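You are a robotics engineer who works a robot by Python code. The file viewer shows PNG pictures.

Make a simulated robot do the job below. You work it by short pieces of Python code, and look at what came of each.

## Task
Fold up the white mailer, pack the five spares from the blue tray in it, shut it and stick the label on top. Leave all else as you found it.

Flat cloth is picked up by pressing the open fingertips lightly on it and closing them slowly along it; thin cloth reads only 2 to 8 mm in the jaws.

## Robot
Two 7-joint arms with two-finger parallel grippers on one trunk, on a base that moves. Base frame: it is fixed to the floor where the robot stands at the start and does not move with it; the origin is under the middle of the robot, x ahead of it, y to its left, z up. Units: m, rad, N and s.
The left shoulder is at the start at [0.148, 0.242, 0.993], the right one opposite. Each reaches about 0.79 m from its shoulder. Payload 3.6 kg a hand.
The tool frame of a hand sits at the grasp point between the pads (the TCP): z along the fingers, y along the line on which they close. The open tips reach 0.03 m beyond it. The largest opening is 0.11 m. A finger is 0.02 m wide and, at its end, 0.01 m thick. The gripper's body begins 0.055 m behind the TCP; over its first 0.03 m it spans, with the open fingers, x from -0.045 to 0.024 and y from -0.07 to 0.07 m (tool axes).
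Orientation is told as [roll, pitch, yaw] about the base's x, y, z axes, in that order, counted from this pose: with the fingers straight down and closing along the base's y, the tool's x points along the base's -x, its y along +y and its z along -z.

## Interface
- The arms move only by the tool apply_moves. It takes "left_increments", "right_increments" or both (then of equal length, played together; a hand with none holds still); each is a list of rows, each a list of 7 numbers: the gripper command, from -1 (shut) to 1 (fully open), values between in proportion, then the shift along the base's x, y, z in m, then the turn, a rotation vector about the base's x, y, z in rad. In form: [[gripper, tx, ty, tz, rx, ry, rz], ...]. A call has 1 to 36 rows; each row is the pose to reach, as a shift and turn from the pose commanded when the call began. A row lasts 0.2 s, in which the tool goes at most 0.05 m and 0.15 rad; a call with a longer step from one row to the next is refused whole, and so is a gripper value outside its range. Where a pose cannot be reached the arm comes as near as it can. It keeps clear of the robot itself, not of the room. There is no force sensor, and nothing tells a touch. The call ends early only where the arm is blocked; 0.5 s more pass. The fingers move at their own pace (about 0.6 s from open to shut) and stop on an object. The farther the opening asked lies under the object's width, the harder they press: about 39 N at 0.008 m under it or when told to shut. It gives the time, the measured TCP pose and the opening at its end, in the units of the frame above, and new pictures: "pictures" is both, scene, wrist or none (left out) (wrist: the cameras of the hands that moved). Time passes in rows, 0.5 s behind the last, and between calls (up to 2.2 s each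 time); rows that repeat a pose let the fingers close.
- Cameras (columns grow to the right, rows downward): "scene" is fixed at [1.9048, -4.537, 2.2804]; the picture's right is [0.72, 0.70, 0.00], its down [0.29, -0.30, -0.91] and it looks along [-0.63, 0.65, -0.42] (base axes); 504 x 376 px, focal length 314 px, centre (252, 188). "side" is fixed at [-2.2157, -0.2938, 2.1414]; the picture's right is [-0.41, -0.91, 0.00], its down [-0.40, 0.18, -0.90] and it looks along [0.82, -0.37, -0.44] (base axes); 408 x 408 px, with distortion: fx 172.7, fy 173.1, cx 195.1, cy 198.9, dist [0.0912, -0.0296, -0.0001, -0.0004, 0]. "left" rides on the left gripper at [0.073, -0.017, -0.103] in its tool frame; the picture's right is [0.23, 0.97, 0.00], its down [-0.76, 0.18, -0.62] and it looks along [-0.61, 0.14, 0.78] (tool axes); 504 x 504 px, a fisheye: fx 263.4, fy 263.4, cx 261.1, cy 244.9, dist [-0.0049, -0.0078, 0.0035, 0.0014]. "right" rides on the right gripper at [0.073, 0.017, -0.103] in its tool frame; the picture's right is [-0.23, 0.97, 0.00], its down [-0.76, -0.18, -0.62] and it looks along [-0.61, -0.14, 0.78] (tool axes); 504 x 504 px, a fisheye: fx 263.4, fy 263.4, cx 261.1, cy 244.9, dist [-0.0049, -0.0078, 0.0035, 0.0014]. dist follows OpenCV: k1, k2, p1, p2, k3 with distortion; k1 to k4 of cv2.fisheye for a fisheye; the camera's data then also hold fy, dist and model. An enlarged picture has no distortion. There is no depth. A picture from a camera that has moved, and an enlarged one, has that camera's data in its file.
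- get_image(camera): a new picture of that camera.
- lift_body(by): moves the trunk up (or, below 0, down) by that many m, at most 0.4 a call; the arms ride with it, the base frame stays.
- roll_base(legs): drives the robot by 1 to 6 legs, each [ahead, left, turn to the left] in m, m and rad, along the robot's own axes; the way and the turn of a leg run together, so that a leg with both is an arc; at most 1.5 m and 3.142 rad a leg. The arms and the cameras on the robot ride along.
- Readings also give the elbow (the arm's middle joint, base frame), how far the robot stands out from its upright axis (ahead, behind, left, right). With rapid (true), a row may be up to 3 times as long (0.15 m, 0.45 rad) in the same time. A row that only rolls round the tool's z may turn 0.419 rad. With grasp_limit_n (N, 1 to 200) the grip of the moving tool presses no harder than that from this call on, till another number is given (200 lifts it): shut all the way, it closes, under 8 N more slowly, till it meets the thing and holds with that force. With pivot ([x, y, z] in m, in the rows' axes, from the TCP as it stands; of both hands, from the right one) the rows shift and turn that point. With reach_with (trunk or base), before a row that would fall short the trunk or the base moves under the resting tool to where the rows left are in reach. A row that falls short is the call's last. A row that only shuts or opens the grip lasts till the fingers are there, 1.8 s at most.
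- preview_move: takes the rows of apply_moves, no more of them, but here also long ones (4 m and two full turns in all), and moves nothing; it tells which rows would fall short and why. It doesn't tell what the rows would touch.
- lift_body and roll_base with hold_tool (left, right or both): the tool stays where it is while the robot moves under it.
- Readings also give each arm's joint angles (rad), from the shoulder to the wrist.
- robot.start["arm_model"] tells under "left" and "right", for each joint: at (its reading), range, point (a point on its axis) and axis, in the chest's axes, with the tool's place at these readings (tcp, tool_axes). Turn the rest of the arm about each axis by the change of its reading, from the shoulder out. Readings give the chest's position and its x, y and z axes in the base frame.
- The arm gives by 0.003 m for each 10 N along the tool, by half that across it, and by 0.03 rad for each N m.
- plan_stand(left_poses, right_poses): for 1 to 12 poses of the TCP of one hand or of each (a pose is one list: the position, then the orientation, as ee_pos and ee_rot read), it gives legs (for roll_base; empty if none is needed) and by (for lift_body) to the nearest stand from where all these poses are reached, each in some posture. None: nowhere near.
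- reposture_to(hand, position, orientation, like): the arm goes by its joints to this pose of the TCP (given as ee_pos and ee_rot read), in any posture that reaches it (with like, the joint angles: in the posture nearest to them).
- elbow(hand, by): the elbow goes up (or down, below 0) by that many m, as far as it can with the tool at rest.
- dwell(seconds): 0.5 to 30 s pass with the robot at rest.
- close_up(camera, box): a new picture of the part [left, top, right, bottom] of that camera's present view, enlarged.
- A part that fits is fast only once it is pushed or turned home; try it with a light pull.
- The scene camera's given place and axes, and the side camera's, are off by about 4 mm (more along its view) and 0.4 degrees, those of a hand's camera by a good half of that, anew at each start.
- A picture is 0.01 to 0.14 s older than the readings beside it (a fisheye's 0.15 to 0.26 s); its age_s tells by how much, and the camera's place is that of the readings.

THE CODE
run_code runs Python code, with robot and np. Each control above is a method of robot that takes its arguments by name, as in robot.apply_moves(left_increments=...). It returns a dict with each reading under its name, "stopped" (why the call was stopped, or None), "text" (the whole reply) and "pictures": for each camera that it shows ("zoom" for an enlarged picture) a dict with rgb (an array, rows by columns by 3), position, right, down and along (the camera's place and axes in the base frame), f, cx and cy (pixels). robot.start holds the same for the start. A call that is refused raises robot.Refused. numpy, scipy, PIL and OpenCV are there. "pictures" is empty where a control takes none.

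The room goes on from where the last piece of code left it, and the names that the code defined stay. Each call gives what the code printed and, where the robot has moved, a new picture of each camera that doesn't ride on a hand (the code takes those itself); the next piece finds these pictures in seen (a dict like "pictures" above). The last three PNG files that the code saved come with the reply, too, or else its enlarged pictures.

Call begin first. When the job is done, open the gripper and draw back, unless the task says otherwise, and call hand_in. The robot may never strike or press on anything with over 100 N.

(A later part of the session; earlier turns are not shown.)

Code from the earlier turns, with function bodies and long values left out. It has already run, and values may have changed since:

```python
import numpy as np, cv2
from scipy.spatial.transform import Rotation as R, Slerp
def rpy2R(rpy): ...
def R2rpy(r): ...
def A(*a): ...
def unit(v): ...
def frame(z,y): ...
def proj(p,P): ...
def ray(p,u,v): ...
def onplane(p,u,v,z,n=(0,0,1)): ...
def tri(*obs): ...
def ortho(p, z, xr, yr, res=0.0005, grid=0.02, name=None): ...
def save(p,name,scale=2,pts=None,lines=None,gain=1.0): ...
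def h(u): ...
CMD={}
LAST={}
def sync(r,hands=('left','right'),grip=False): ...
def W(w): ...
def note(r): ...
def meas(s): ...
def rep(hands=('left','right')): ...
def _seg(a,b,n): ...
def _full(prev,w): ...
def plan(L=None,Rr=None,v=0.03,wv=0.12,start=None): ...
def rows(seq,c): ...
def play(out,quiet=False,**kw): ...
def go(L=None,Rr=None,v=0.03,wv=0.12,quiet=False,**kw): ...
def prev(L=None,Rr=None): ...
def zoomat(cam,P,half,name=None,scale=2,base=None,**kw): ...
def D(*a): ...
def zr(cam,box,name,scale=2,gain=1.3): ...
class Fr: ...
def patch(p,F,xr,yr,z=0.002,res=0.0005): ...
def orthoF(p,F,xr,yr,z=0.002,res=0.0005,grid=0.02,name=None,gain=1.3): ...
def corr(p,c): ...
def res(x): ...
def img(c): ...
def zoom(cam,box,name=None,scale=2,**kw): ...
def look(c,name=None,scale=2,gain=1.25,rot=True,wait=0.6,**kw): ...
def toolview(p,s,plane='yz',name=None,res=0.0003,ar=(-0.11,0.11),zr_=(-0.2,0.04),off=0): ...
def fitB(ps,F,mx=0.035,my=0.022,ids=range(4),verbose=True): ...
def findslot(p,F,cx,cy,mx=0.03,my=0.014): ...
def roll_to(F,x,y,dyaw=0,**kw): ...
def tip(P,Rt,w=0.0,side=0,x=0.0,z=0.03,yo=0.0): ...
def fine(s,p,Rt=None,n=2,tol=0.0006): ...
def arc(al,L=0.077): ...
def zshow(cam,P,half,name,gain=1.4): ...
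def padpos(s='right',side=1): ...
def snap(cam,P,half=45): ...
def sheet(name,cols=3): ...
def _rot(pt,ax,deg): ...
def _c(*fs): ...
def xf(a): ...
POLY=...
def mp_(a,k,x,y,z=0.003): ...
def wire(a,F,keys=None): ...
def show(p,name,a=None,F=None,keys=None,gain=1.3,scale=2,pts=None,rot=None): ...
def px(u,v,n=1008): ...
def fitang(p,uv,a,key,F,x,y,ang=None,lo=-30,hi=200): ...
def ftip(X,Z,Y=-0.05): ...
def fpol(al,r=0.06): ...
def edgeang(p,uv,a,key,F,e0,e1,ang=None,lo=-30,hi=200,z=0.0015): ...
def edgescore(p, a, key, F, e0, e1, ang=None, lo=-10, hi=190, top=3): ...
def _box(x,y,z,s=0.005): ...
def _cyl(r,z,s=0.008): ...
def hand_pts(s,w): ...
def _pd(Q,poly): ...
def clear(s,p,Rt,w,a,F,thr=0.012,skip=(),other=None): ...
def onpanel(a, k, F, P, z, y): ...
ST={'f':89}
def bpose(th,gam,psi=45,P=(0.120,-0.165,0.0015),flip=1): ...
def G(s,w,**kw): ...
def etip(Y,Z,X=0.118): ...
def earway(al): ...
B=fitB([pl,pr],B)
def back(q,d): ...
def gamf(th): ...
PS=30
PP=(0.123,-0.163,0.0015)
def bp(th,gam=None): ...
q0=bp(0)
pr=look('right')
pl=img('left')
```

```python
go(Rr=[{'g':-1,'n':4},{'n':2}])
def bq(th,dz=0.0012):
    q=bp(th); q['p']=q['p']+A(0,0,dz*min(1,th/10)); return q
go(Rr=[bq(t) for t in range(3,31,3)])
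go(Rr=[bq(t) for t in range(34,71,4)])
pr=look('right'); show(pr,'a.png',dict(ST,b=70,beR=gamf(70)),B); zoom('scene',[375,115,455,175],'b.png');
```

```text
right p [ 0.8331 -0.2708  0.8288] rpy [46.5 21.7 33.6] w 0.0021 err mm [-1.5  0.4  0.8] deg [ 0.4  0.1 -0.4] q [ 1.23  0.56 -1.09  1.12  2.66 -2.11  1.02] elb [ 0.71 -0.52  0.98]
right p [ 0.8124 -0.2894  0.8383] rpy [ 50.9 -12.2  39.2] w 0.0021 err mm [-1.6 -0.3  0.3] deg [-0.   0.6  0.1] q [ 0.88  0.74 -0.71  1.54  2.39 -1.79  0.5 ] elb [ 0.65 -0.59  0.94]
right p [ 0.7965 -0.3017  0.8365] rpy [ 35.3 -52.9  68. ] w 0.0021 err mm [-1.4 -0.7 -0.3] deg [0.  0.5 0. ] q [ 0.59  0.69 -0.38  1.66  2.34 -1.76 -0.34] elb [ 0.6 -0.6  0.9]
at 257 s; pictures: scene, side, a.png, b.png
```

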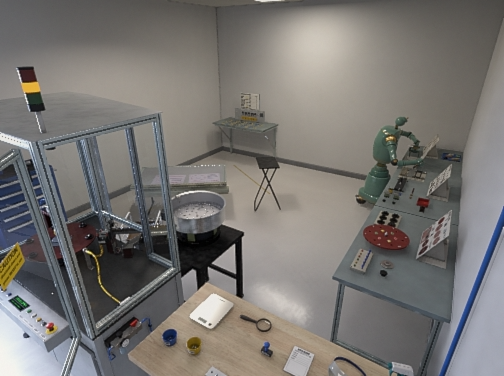

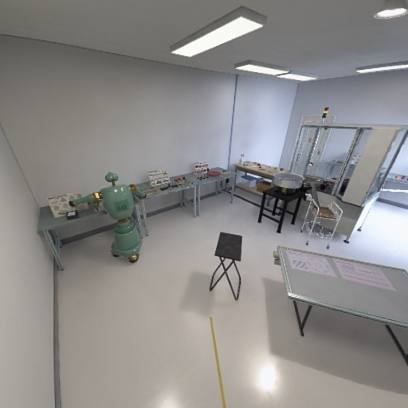

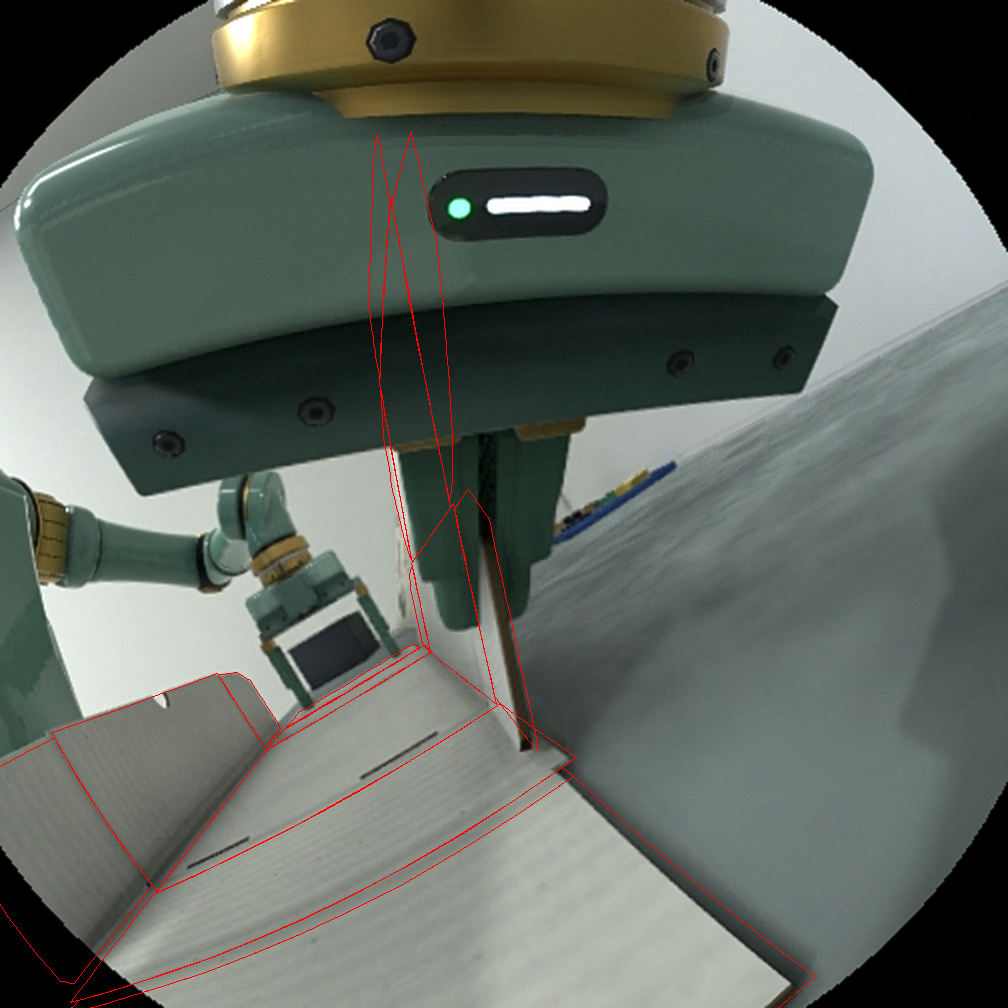

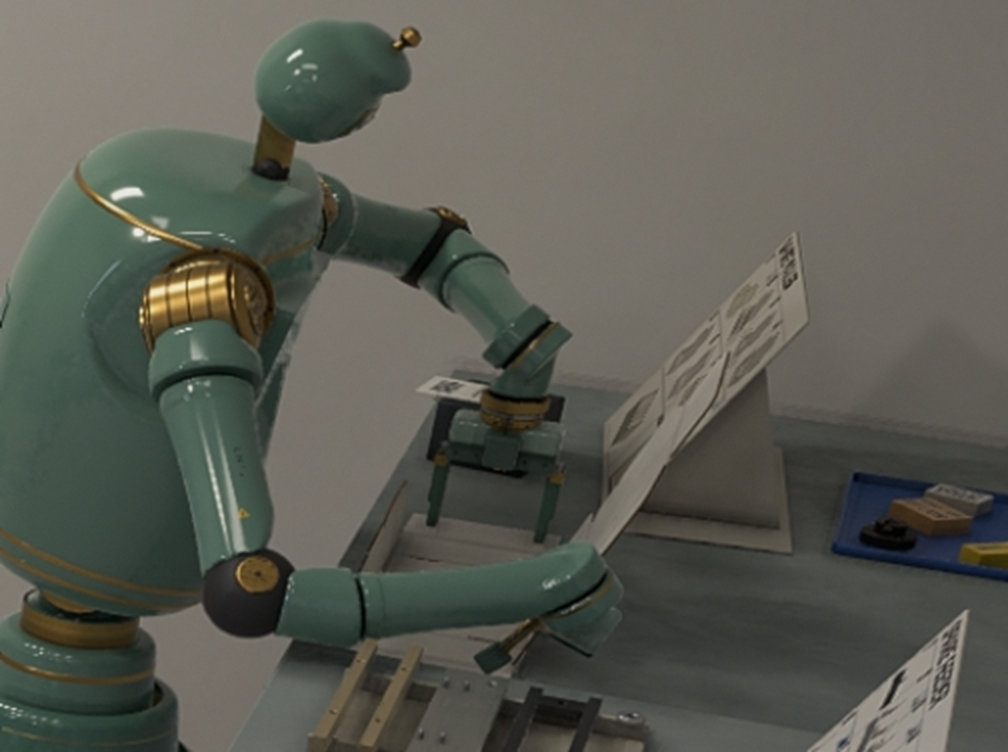

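```python
def keepsync(r):
    note(r)
r=robot.elbow(hand='right',by=0.1); note(r); print([l for l in r['text'].split('\n') if 'elbow' in l or 'joint' in l or 'ee_pos' in l]); rep()
zs=zoom('scene',[375,115,455,175]); n=B.v(0,1,0)
for uv in [(305,320),(285,380),(330,240),(400,100)]:
    for Y in (0,0.1): print(uv,Y,B.inv(onplane(zs,h(uv[0]),h(uv[1]),B.p(0,Y,0)@n,n)))
for uv in [(15,490),(50,600),(75,700)]:
    for Y in (0,0.1): print(uv,Y,B.inv(onplane(pr,*px(*uv),B.p(0,Y,0)@n,n)))
```

```text
['left_ee_pos: [0.6065, 0.1088, 0.8129]', 'left_joint angles: [1.236, 1.103, -1.388, 2.285, 1.749, -1.805, 0.162]', 'left_elbow: [0.4147, 0.3267, 1.0342]', 'right_ee_pos: [0.7964, -0.3012, 0.8371]', 'right_joint angles: [1.009, 0.998, -1.107, 1.658, 2.578, -1.251, -0.724]', 'right_elbow: [0.6393, -0.644, 0.9937]']
left p [0.6065 0.1088 0.8129] rpy [ -0.1  -0.1 -77.5] w 0.0999 err mm [ 0.5 -1.8  4.4] deg [-0.1  0.1 -0.2] q [ 1.24  1.1  -1.39  2.28  1.75 -1.8   0.16] elb [0.41 0.33 1.03]
right p [ 0.7964 -0.3012  0.8371] rpy [ 35.3 -52.8  67.8] w 0.0021 err mm [-1.5 -0.2  0.3] deg [-0.   0.5 -0.2] q [ 1.01  1.   -1.11  1.66  2.58 -1.25 -0.72] elb [ 0.64 -0.64  0.99]
(305, 320) 0 [-0.2037 -0.      0.3021]
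(305, 320) 0.1 [-0.2135  0.1     0.2759]
(285, 380) 0 [-0.2115 -0.      0.2336]
(285, 380) 0.1 [-0.2214  0.1     0.2059]
(330, 240) 0 [-0.1952  0.      0.3916]
(330, 240) 0.1 [-0.2048  0.1     0.3673]
(400, 100) 0 [-0.1558 -0.      0.5471]
(400, 100) 0.1 [-0.1645  0.1     0.5262]
(15, 490) 0 [-0.1307  0.      0.2554]
(15, 490) 0.1 [-0.1925  0.1     0.3189]
(50, 600) 0 [-0.1322  0.      0.1694]
(50, 600) 0.1 [-0.1944  0.1     0.2058]
(75, 700) 0 [-0.1482  0.      0.1036]
(75, 700) 0.1 [-0.2155  0.1     0.1191]
at 258 s; pictures: scene, side, 371_zoom.png
```

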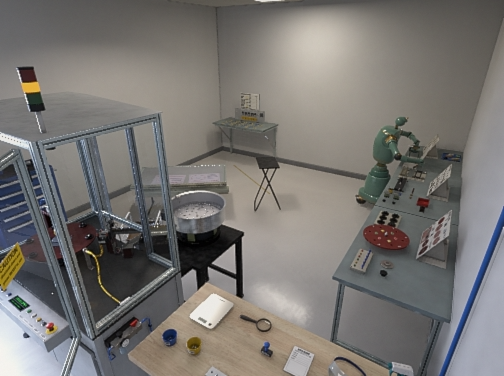

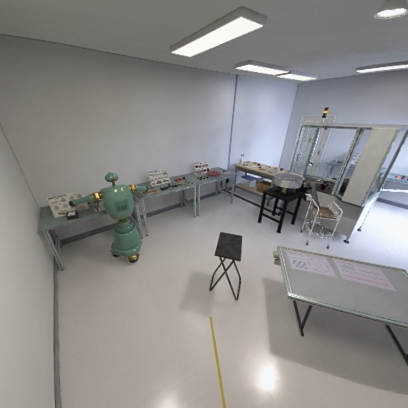

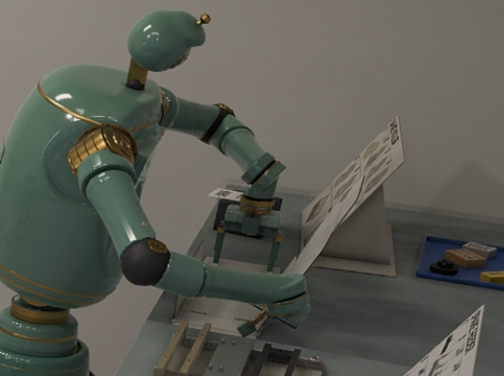

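```python
go(Rr=[bq(t) for t in range(74,103,4)])
assert LAST['right_elbow'][2]>0.93
go(Rr=[bq(t) for t in list(range(106,127,4))])
pr=look('right'); show(pr,'a.png',dict(ST,b=126,beR=gamf(126)),B); zoom('scene',[375,115,455,175],'b.png')
go(Rr=[bq(t) for t in list(range(122,87,-4))+[86]])
go(Rr=[{'w':0.04,'n':4}])
pr=look('right',wait=1.5); show(pr,'c.png',dict(ST,b=86,beR=gamf(86)),B)
```

```text
right p [ 0.7841 -0.3019  0.8394] rpy [-20.6 -56.1 132.3] w 0.0021 err mm [-2.1  0.5 -0.4] deg [ 0.2  0.5 -0.1] q [ 0.9   1.01 -0.98  1.75  2.46 -1.24 -1.27] elb [ 0.63 -0.65  0.99]
right p [ 0.7724 -0.3001  0.8416] rpy [-40.4 -35.9 159. ] w 0.0021 err mm [-0.9  0.5 -2.1] deg [ 0.1  0.8 -0. ] q [ 0.84  1.05 -0.91  1.9   2.22 -1.18 -1.53] elb [ 0.62 -0.67  0.99]
right p [ 0.7915 -0.3017  0.8374] rpy [  8.7 -60.1  98.9] w 0.0021 err mm [-0.9  0.7 -0.4] deg [0.  0.3 0.1] q [ 0.95  1.   -1.04  1.69  2.54 -1.25 -1.02] elb [ 0.63 -0.65  0.99]
right p [ 0.7904 -0.3022  0.8378] rpy [  8.7 -60.3  99.1] w 0.0399 err mm [-2.   0.2  0. ] deg [0.2 0.4 0.2] q [ 0.95  1.   -1.04  1.69  2.55 -1.25 -1.02] elb [ 0.63 -0.65  0.99]
at 268 s; pictures: scene, side, a.png, b.png, c.png
```

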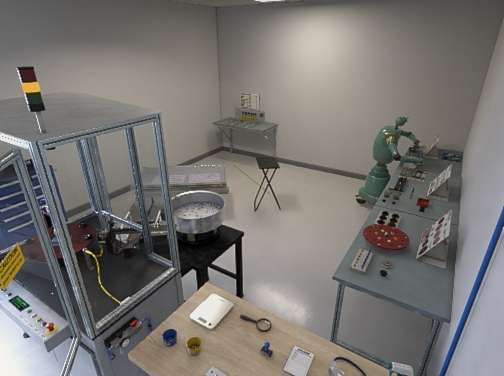

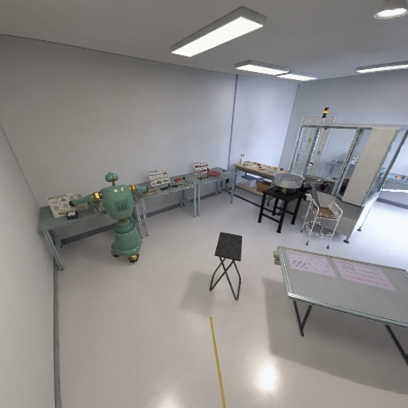

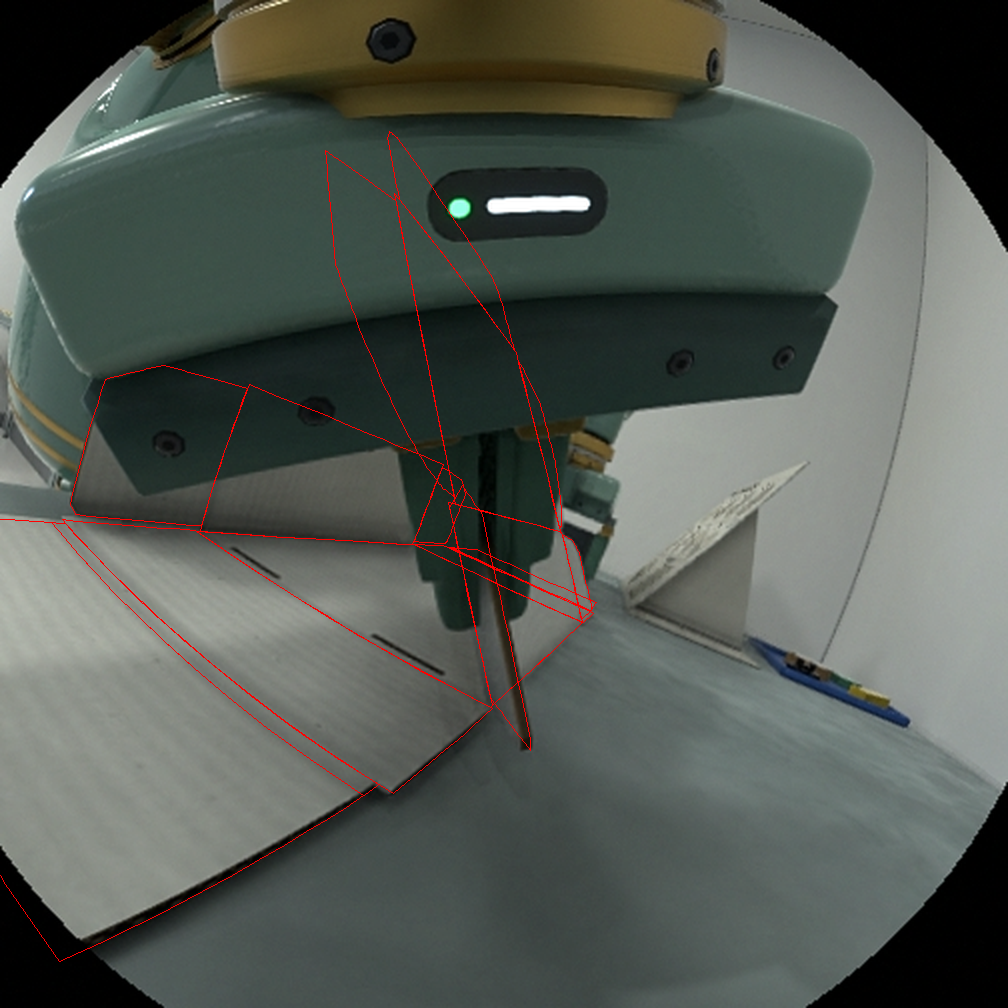

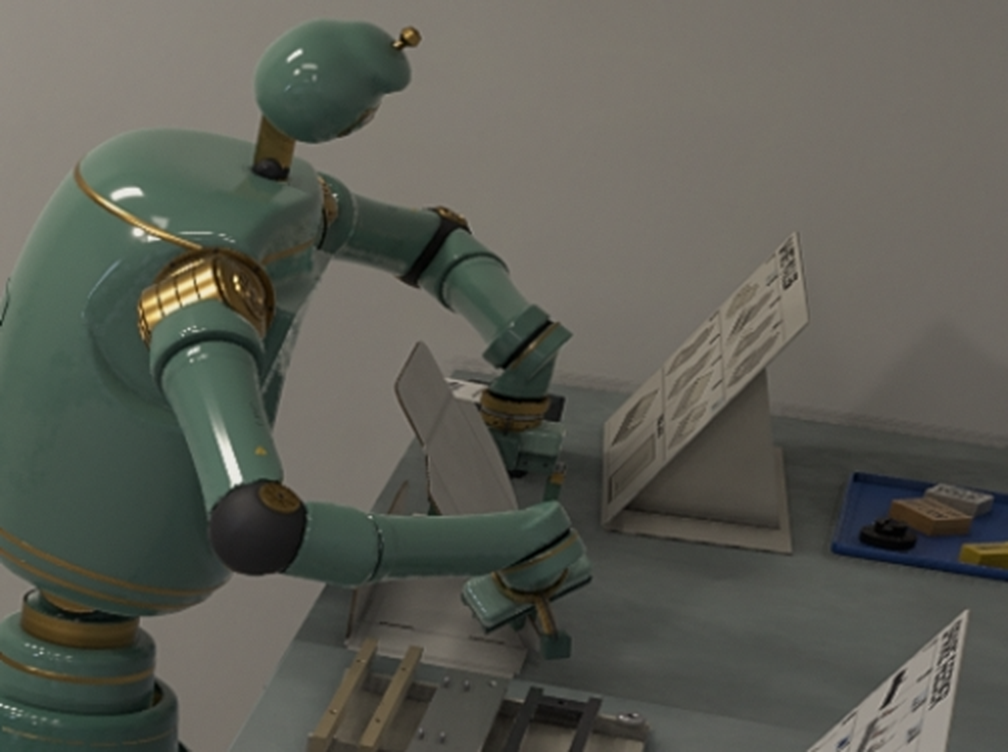

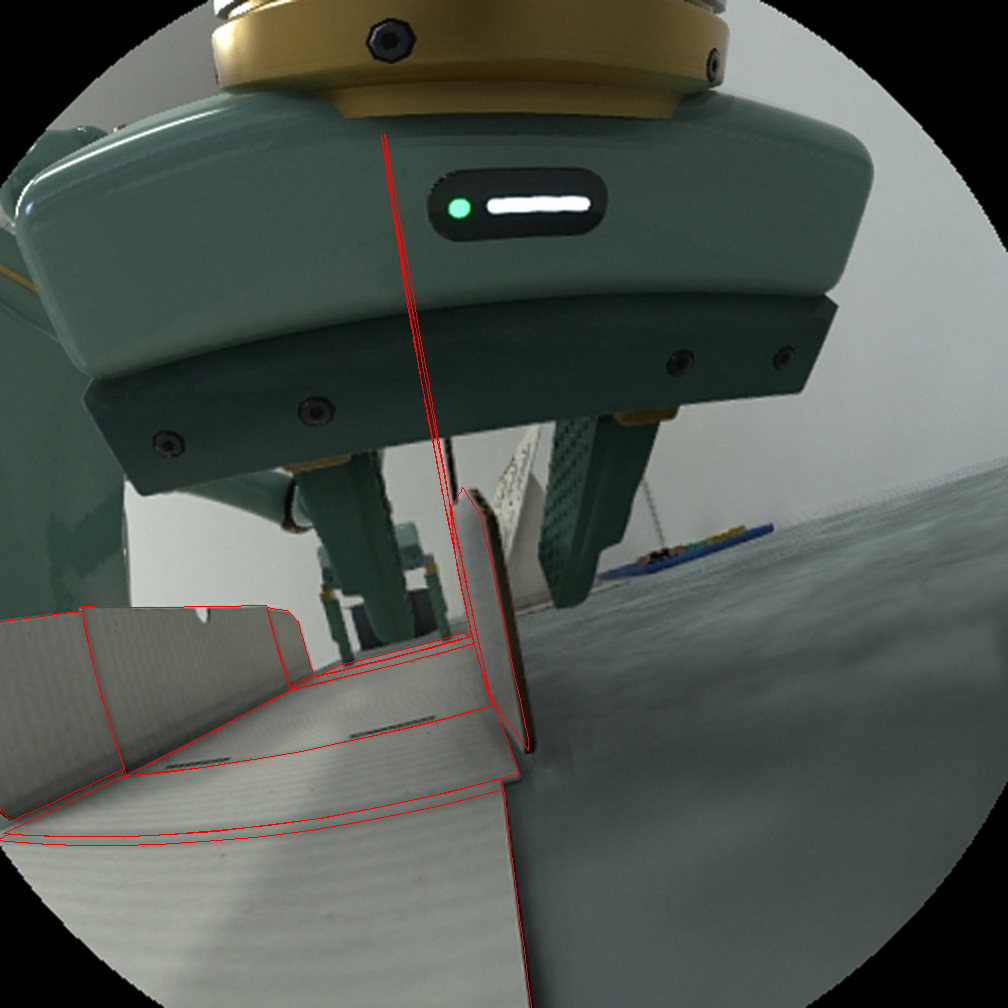

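```python
a=dict(ST,b=86,beR=gamf(86))
pz=zoomat('right',B.p(0.085,-0.17,0.06),90); show(pz,'a.png',a,B,['b','beR','wR','lid'],rot=True)
zs=zoom('scene',[395,125,445,162.5]); show(zs,'b.png',a,B,rot=False,gain=1.5)
zd=zoomat('side',B.p(0.08,0,0.2),30); show(zd,'c.png',a,B,rot=False)
```

```text
at 268 s; pictures: a.png, b.png, c.png
```

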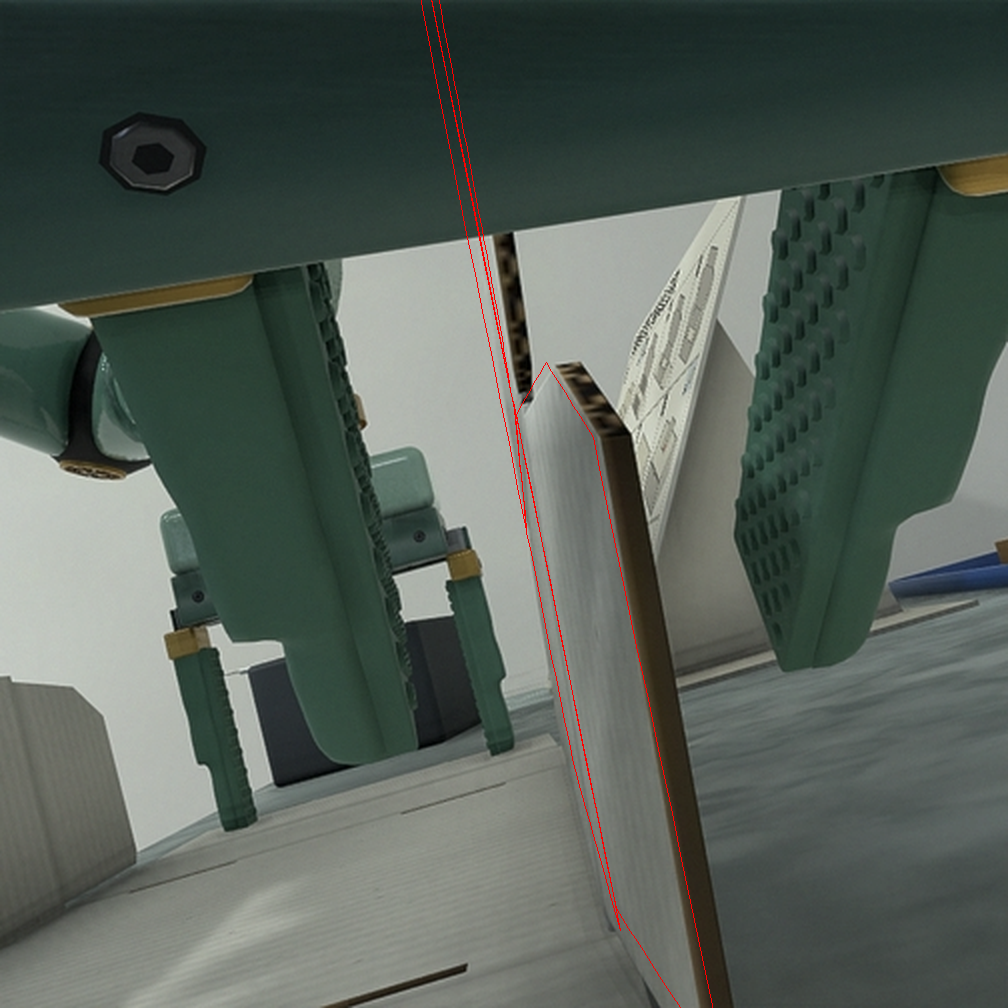

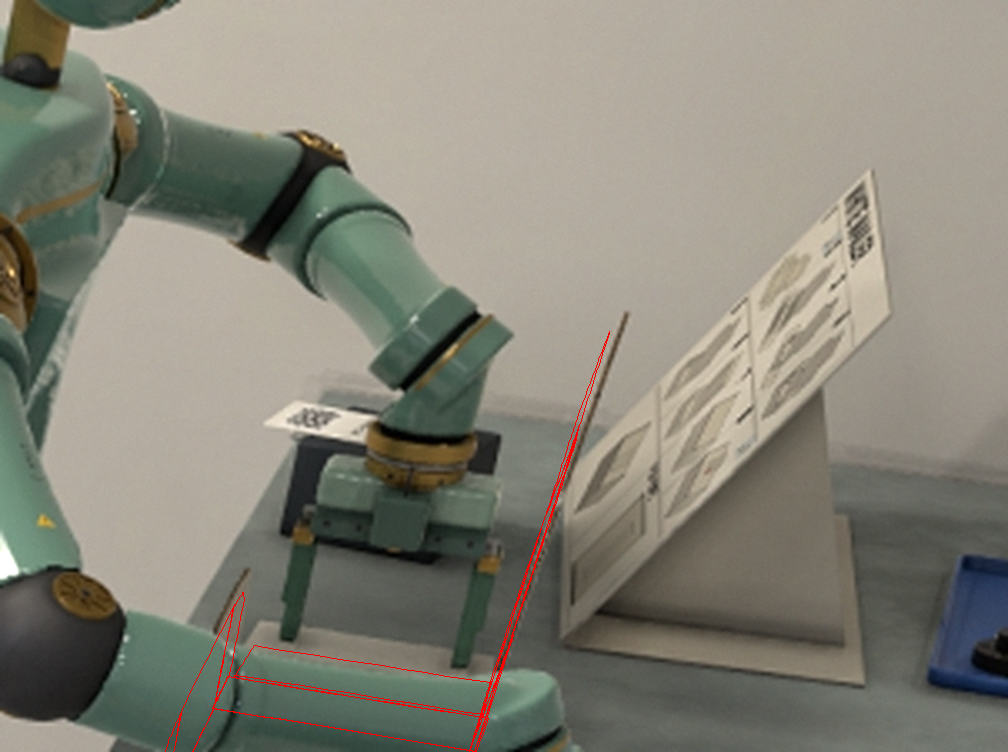

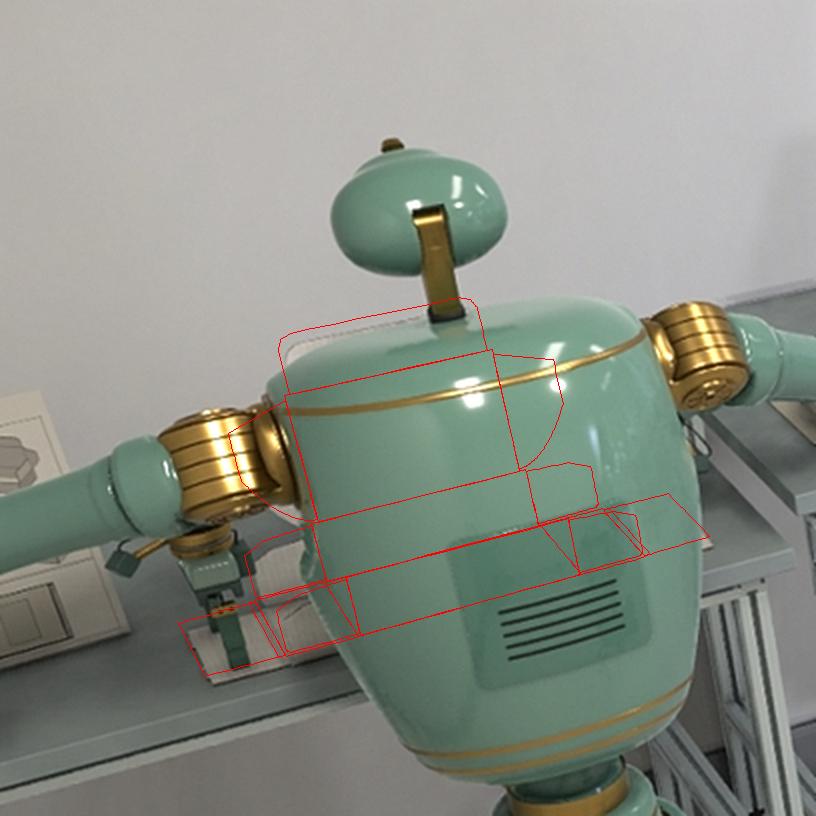

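```python
go(Rr=[{'g':-1,'n':4},{'n':2}],quiet=True)
go(Rr=[bq(t) for t in list(range(90,131,4))]+[{'n':2}],quiet=True)
go(Rr=[bq(t) for t in list(range(126,89,-4))+[88]],quiet=True)
go(Rr=[{'w':0.04,'n':4}])
note(robot.dwell(seconds=1))
a=dict(ST,b=88,beR=gamf(88))
pz=zoomat('right',B.p(0.085,-0.17,0.06),90); show(pz,'a.png',a,B,['b','beR','wR','lid'],rot=True)
go(Rr=[back(CMD['right'],0.07)])
prev(Rr=[{'p':B.p(0.02,-0.26,0.14),'R':B.D(0,-35,90)},{'p':B.p(0.0,-0.2,0.18),'R':B.D(0,-10,90)}])
```

```text
right p [ 0.7909 -0.3023  0.8372] rpy [  4.6 -60.3 103.7] w 0.04 err mm [-0.8  0.2 -0.8] deg [0.1 0.4 0.3] q [ 0.93  1.   -1.01  1.69  2.53 -1.26 -1.05] elb [ 0.63 -0.64  0.98]
right p [ 0.8075 -0.349   0.871 ] rpy [  4.9 -61.9 103. ] w 0.04 err mm [-3.5 11.  -1.8] deg [ 1.7  0.9 -0.1] q [ 0.98  1.1  -0.99  1.64  2.72 -1.4  -1.08] elb [ 0.62 -0.67  1.01]
every row is in reach
at 280 s; pictures: scene, side, a.png
```

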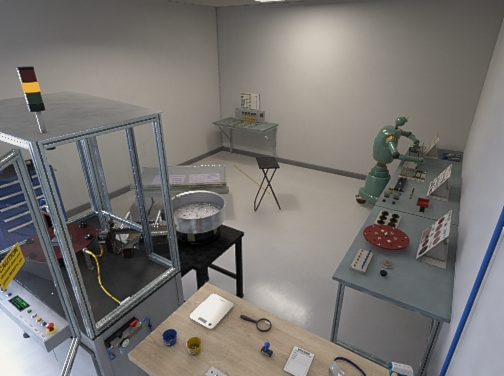

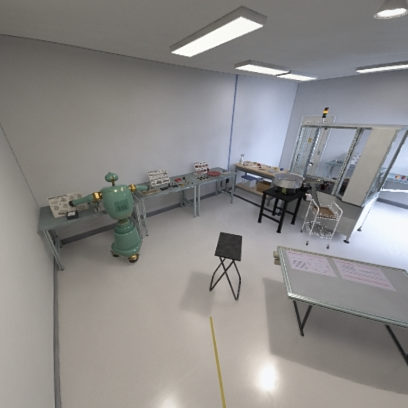

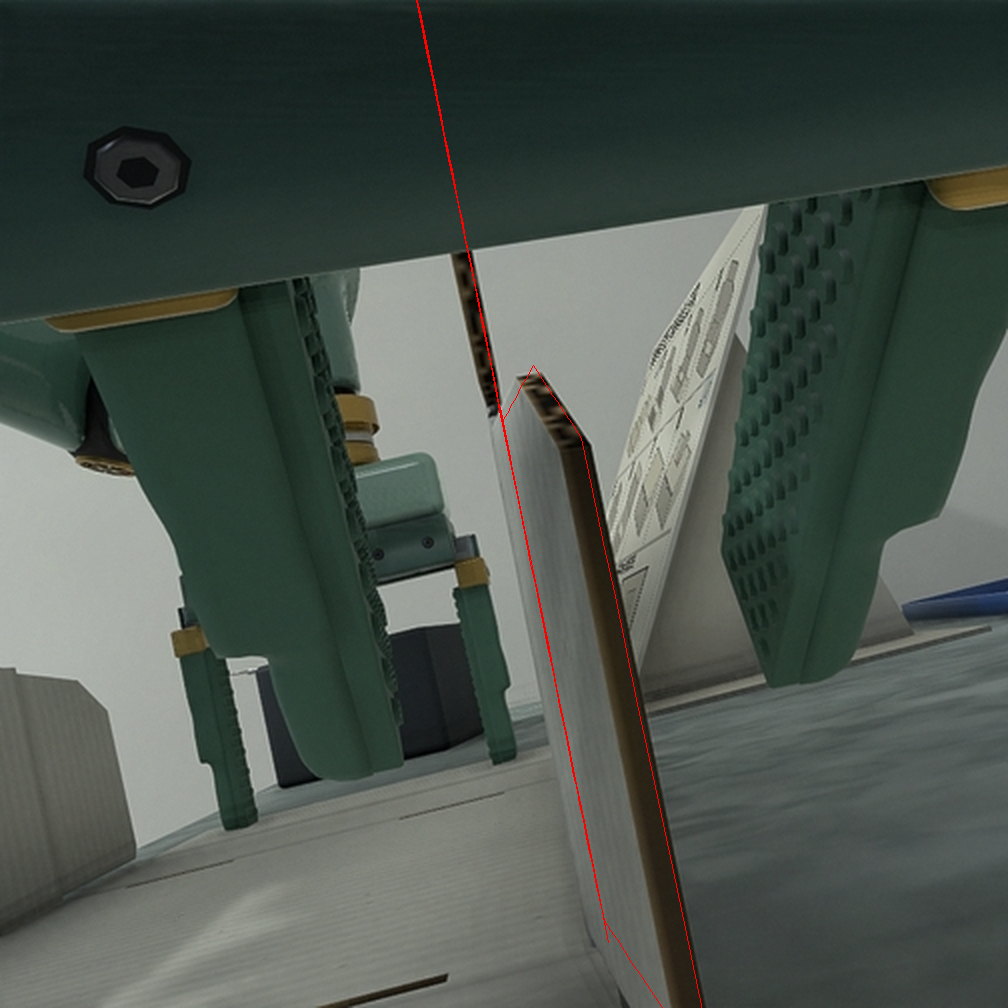

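```python
note(robot.dwell(seconds=1)); rep(['right']); print(LAST['chest position'],LAST['chest axes'])
zoom('scene',[375,125,455,185],'b.png')
go(Rr=[{'p':B.p(0.02,-0.27,0.15),'R':B.D(0,-35,90)},{'p':B.p(-0.01,-0.19,0.17),'R':B.D(0,-10,90),'g':1}])
pr=look('right'); ST.update(b=88,beR=-5); show(pr,'a.png',ST,B)
```

```text
right p [ 0.8076 -0.3491  0.8713] rpy [  5.  -62.1 103.1] w 0.04 err mm [-3.4 10.9 -1.5] deg [1.8 0.9 0. ] q [ 0.98  1.1  -0.99  1.64  2.73 -1.4  -1.08] elb [ 0.63 -0.67  1.01]
[0.3689, -0.2039, 1.1216] [[0.9523, 0.219, -0.2124], [-0.2243, 0.9745, -0.0011], [0.2068, 0.0487, 0.9772]]
right p [ 0.6936 -0.3265  0.9491] rpy [  0.   -9.9 102.8] w 0.1095 err mm [-0.7 -0.8 -1.4] deg [-0.1 -0.   0.1] q [ 1.52  1.02 -1.19  2.41  2.26 -1.96  0.44] elb [ 0.68 -0.64  1.08]
at 284 s; pictures: scene, side, b.png, a.png
```

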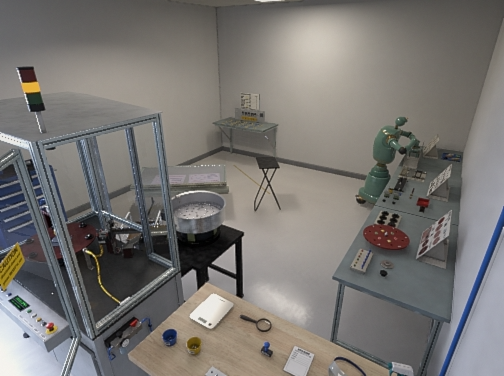

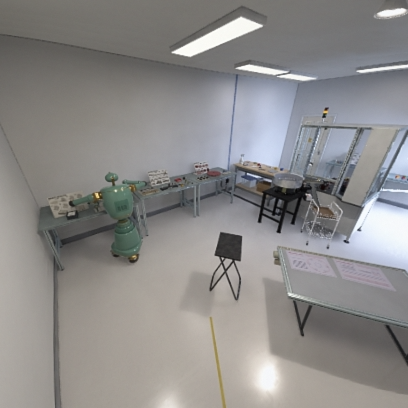

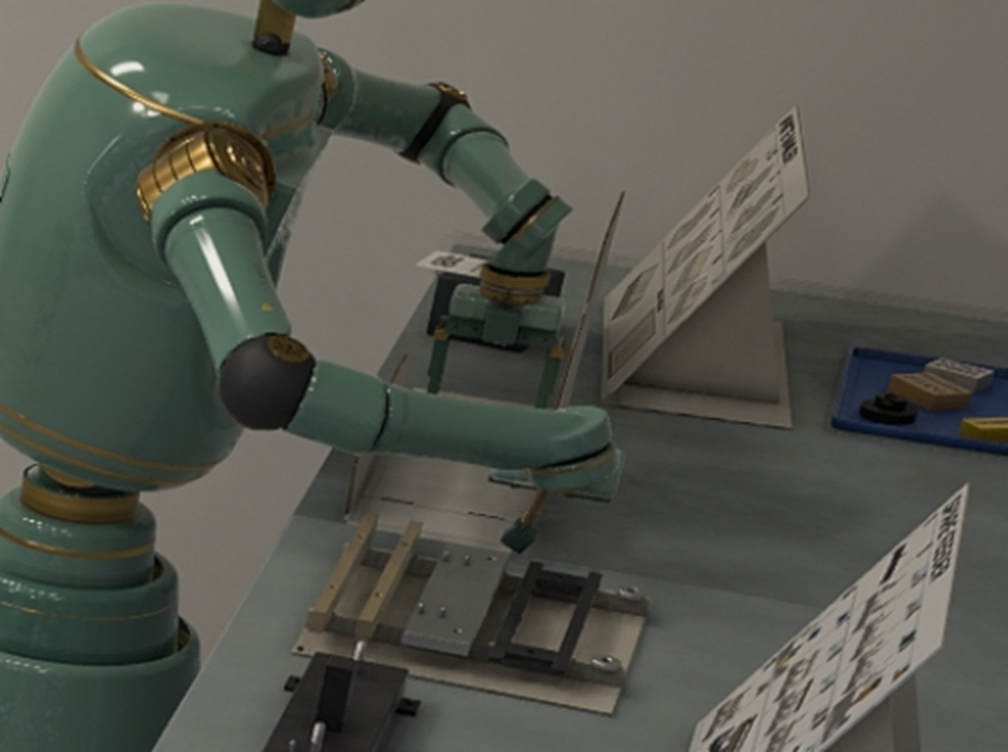

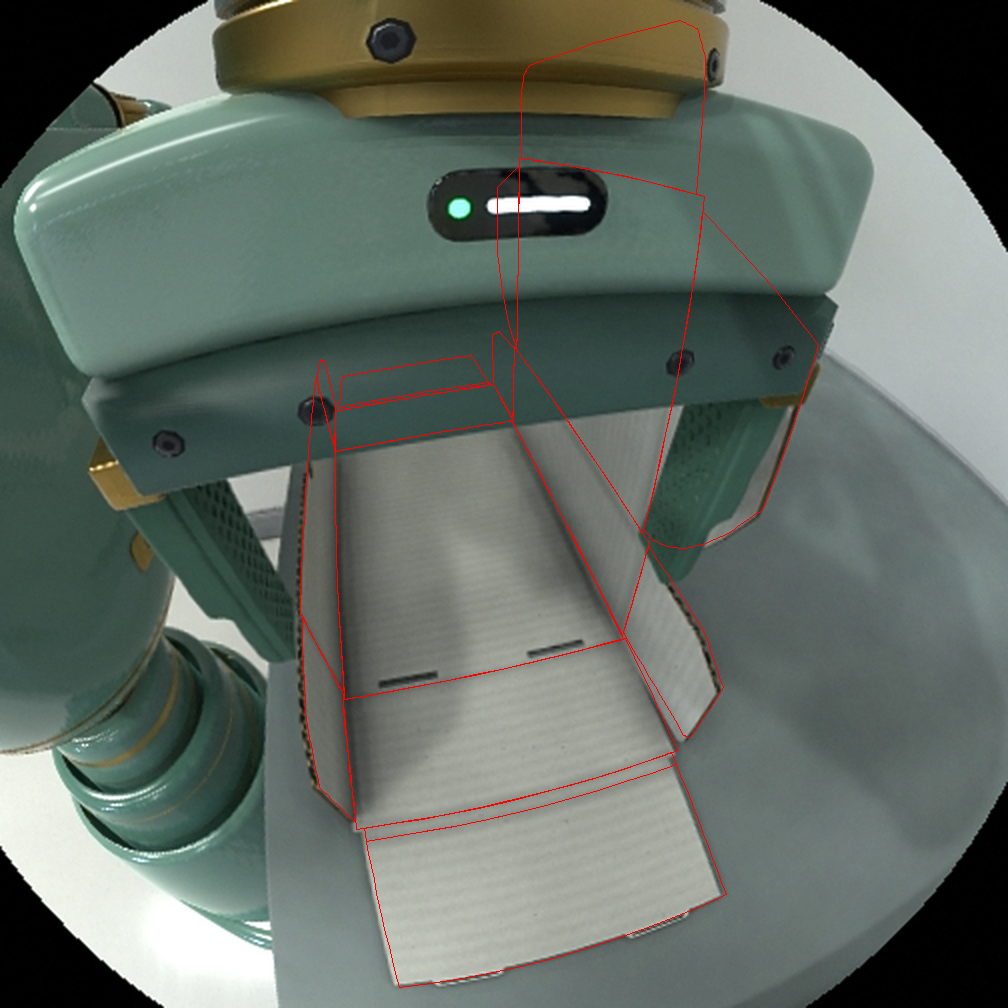

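```python
def contact(s,a,k,F,Pxy,Rt,w=0.0,side=-1,anchor=(0,0,0.03),gap=0.0,parts=('f+','f-')):
    # hand with orientation Rt; its anchor (tool coords) lies over flat point Pxy of panel k; pushed along the normal till it touches. side -1: outer face, +1: inner face
    f=xf(a)[k]; o=f(np.zeros(3)); M=f(np.eye(3))-o
    n=F.v(M[2]); p=F.p(f(A(Pxy[0],Pxy[1],0.0015)))-Rt.apply(anchor)
    H=hand_pts(s,w); Q=(F.inv(p+Rt.apply(np.vstack([H[q] for q in parts])))-o)@M.T
    Q0=Q.copy(); Q0[:,2]=0.0015; m=_pd(Q0,POLY[k])<0.0008
    if side<0: d=-(Q[m,2].max()-0.0)-gap
    else: d=(0.003-Q[m,2].min())+gap
    return {'p':p+n*d,'R':Rt}
def earpose(s,k,gam,gap=0.0):
    sg=1 if k[-1]=='L' else -1; fr=k[0]=='f'
    tl=0 if fr else np.interp(gam,[0,25,70],[28,24,0]); tx=0 if fr else np.interp(gam,[25,70],[0,8])
    Rt=B.Rz*R.from_euler('xy',[-sg*tl,-tx],degrees=True)*D(0,0,-90*sg)
    r=0.060 if fr else np.interp(gam,[0,25,70],[0.052,0.054,0.062])
    return contact(s,dict(ST,**{k:gam}),k,B,((-1 if fr else 1)*0.100,sg*(0.125+r)),Rt,gap=gap)
go(L=[{'d':[0,0,0.10]}],Rr={'d':B.v(0,-0.02,0)})
roll_to(B,-0.45,0.0)
LH={'p':B.p(-0.005,0.055,0.028),'R':B.D(0,0,-90),'w':0.09}
print(clear('left',LH['p'],LH['R'],0.09,ST,B,thr=0.04))
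for k in('feR','beR'):
    for g in (-5,10,25,45,70,90,110,130):
        q=earpose('right',k,g); print(k,g,B.inv(q['p']),clear('right',q['p'],q['R'],0,dict(ST,**{k:g}),B,thr=0.015,skip=[('f',k)],other=(LH['p'],LH['R'],0.09)))
```

```text
left p [0.6065 0.1091 0.9074] rpy [  0.2  -0.1 -77.2] w 0.1002 err mm [ 0.5 -1.5 -1.1] deg [-0.1 -0.2  0.1] q [ 1.5   1.14 -1.34  2.37  2.14 -2.    0.3 ] elb [0.42 0.33 1.08]
right p [ 0.6985 -0.3456  0.9501] rpy [  0.2 -10.3 102.8] w 0.1095 err mm [-0.2 -0.4 -0.4] deg [0.3 0.2 0.1] q [ 1.5   1.1  -1.16  2.41  2.28 -1.95  0.37] elb [ 0.66 -0.66  1.08]
robot [-0.4507 -0.0023] 0.1 T [-0.3198 -0.1787] None chest [0.3008, -0.2209, 1.1214]
['body-f 22', 'body-b 33', 'body-lid 33', 'f+-base 0', 'f+-b 27', 'f+-lid 29', 'f+-table -2', 'f--base 0', 'f--f 17', 'f--table -2']
feR -5 [-0.1066 -0.1832  0.0481] []
feR 10 [-0.0915 -0.1874  0.0484] []
feR 25 [-0.0762 -0.1879  0.0486] []
feR 45 [-0.0548 -0.1814  0.049 ] []
feR 70 [-0.0325 -0.1608  0.0494] []
feR 90 [-0.0233 -0.1365  0.0495] []
feR 110 [-0.0215 -0.1194  0.0496] []
feR 130 [-0.0255 -0.1006  0.0495] []
beR -5 [ 0.1083 -0.1891  0.0441] ['body-wR 8', 'f+-table 13', 'f--table 13']
beR 10 [ 0.0908 -0.1932  0.0451] ['body-wR 8', 'f+-sR 11', 'f+-table 14', 'f--sR 13', 'f--table 14']
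beR 25 [ 0.0744 -0.1925  0.0462] ['body-wR 3', 'f+-sR 12', 'f+-table 15', 'f--sR 12', 'f--table 15']
beR 45 [ 0.0526 -0.1841  0.0486] ['body-wR 1', 'wrist-wR 13', 'f+-sR 14', 'f--sR 14']
beR 70 [ 0.0274 -0.1633  0.05  ] ['body-wR 10']
beR 90 [ 0.0175 -0.1365  0.0504] []
beR 110 [ 0.0163 -0.1174  0.0504] []
beR 130 [ 0.0218 -0.0973  0.0502] []
at 286 s; pictures: scene, side
```

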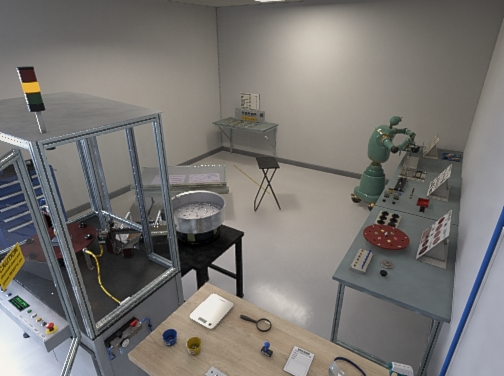

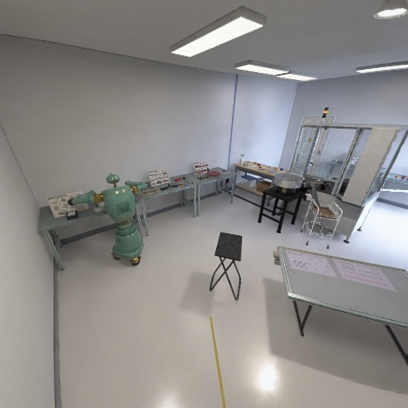

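```python
def earpose(s,k,gam,gap=0.0):
    sg=1 if k[-1]=='L' else -1; fr=k[0]=='f'
    tl=0 if fr else np.interp(gam,[0,45,90],[31,28,0]); tx=0 if fr else np.interp(gam,[20,60],[0,8])
    Rt=B.Rz*R.from_euler('xy',[-sg*tl,-tx],degrees=True)*D(0,0,-90*sg)
    r=0.058 if fr else np.interp(gam,[0,25,70],[0.053,0.055,0.058])
    return contact(s,dict(ST,**{k:gam}),k,B,((-1 if fr else 1)*0.100,sg*(0.125+r)),Rt,gap=gap)
k='beR'
for g in (-5,10,25,45,60,70,80,90,110,130):
    q=earpose('right',k,g); print(k,g,clear('right',q['p'],q['R'],0,dict(ST,**{k:g}),B,thr=0.011,skip=[('f',k)],other=(LH['p'],LH['R'],0.09)))
go(L=[{'p':B.p(-0.01,0.2,0.13),'R':B.D(0,0,-90),'w':0.09},{'p':B.p(-0.005,0.055,0.13)}],Rr=[{'g':-1,'p':B.p(-0.03,-0.22,0.17),'R':B.D(0,-5,90)},{}])
pl=look('left'); pr=look('right',wait=0); B=fitB([pl,pr],B)
LH={'p':B.p(-0.005,0.055,0.028),'R':B.D(0,0,-90),'w':0.09}
q=earpose('right',k,-5,gap=0.012)
go(L=[{'p':B.p(-0.005,0.055,0.04)},dict(LH,v=0.005)],Rr=[{'p':B.p(0.02,-0.29,0.13),'R':q['R']},{'p':q['p']+B.v(0,-0.08,0.06)},q])
pr=look('right'); show(pr,'a.png',ST,B)
```

```text
beR -5 []
beR 10 ['f+-sR 10']
beR 25 ['f+-sR 11', 'f--sR 11']
beR 45 ['f+-sR 11']
beR 60 ['body-wR 4']
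beR 70 ['body-wR 8']
beR 80 []
beR 90 []
beR 110 []
beR 130 []
left p [ 0.6463 -0.0867  0.9114] rpy [ -0.2  -0.1 -77.2] w 0.09 err mm [ 1.1 -1.1  0.9] deg [-0.1  0.2  0. ] q [ 1.65  0.4  -1.47  1.91  2.16 -2.04  0.6 ] elb [0.53 0.18 1.08]
right p [ 0.6798 -0.3625  0.9505] rpy [  0.   -5.  102.7] w 0.0 err mm [-1.5 -3.1  0. ] deg [-0. -0. -0.] q [ 1.56  1.01 -1.22  2.22  2.31 -2.08  0.34] elb [ 0.61 -0.65  1.08]
fit Fr(0.6618,-0.1379,12.49,0.7805) n 3 res mm 1.1 shift mm [-0.3  0.4  0. ] dyaw -0.23
left p [ 0.6436 -0.0867  0.812 ] rpy [  0.    0.1 -77.3] w 0.0899 err mm [-1.4 -1.5  3.5] deg [0.1 0.  0.2] q [ 1.4   0.4  -1.49  1.84  1.84 -1.95  0.48] elb [0.52 0.17 1.  ]
right p [ 0.8186 -0.2989  0.8256] rpy [  0.1 -30.8 102.7] w 0.0 err mm [-1.8 -1.1  2.2] deg [-0.2  0.1  0.2] q [ 1.18  0.72 -1.02  1.45  2.04 -1.58 -0.55] elb [ 0.63 -0.59  0.99]
at 293 s; pictures: scene, side, a.png
```

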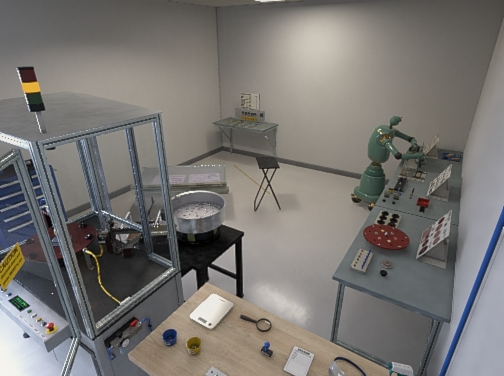

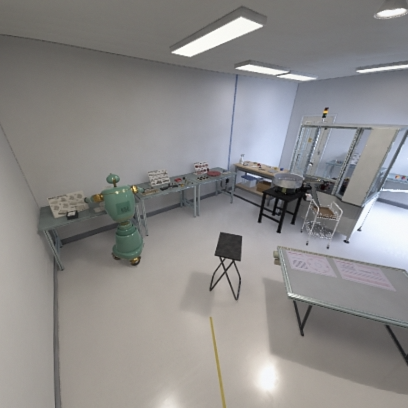

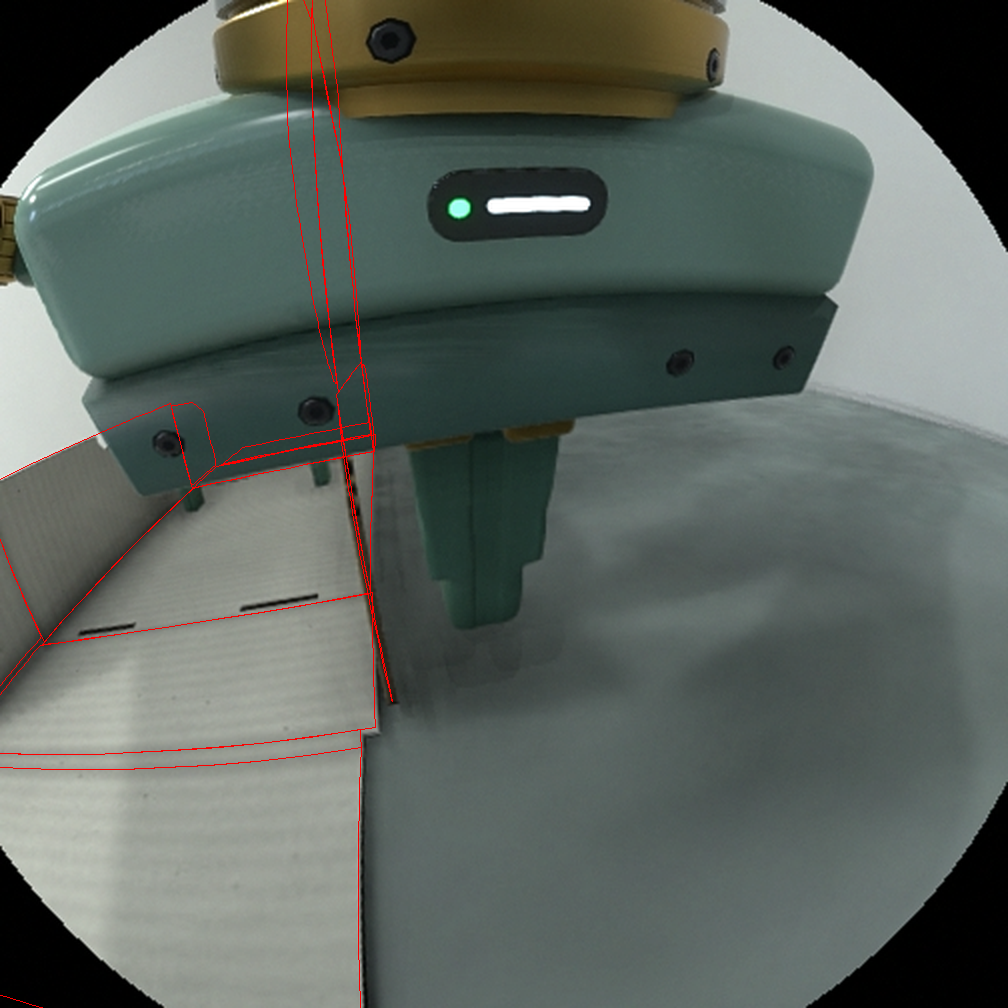

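```python
go(Rr=[earpose('right',k,g) for g in range(-5,61,5)],v=0.01)
pr=look('right'); show(pr,'a.png',dict(ST,beR=60),B)
go(Rr=[earpose('right',k,g) for g in list(range(65,126,5))+[128]],v=0.01)
pr=look('right'); show(pr,'b.png',dict(ST,beR=128),B)
go(Rr=[earpose('right',k,g) for g in range(120,79,-10)]+[{'p':B.p(-0.01,-0.17,0.06)},{'p':B.p(-0.015,-0.15,0.14),'R':B.D(0,0,90)}],v=0.015)
pr=look('right'); e=edgescore(pr,ST,k,B,(0.1578,-0.13),(0.154,-0.178)); print(e); show(pr,'c.png',dict(ST,beR=90),B)
```

```text
right p [ 0.7363 -0.304   0.8299] rpy [ -8.8 -18.3 105.2] w 0.0 err mm [-0.3 -2.   1.3] deg [-0.1 -0.3 -0.1] q [ 1.12  0.88 -1.11  1.99  1.69 -1.57 -0.13] elb [ 0.6  -0.63  0.99]
right p [ 0.7068 -0.2346  0.8314] rpy [ -8.    0.2 102.4] w 0.0 err mm [-0.5 -2.6  0.8] deg [-0.2 -0.  -0.1] q [ 1.37  0.55 -1.4   1.95  1.74 -2.    0.45] elb [ 0.66 -0.53  1.01]
right p [ 0.6793 -0.2909  0.9218] rpy [ -0.1   0.2 102.2] w 0.0 err mm [-0.3 -3.3  1.3] deg [-0.1 -0.1 -0.3] q [ 1.63  0.72 -1.4   2.12  2.2  -2.08  0.53] elb [ 0.66 -0.58  1.08]
[(82.5, 0.47), (81.5, 0.44), (80.5, 0.37)]
at 305 s; pictures: scene, side, a.png, b.png, c.png
```

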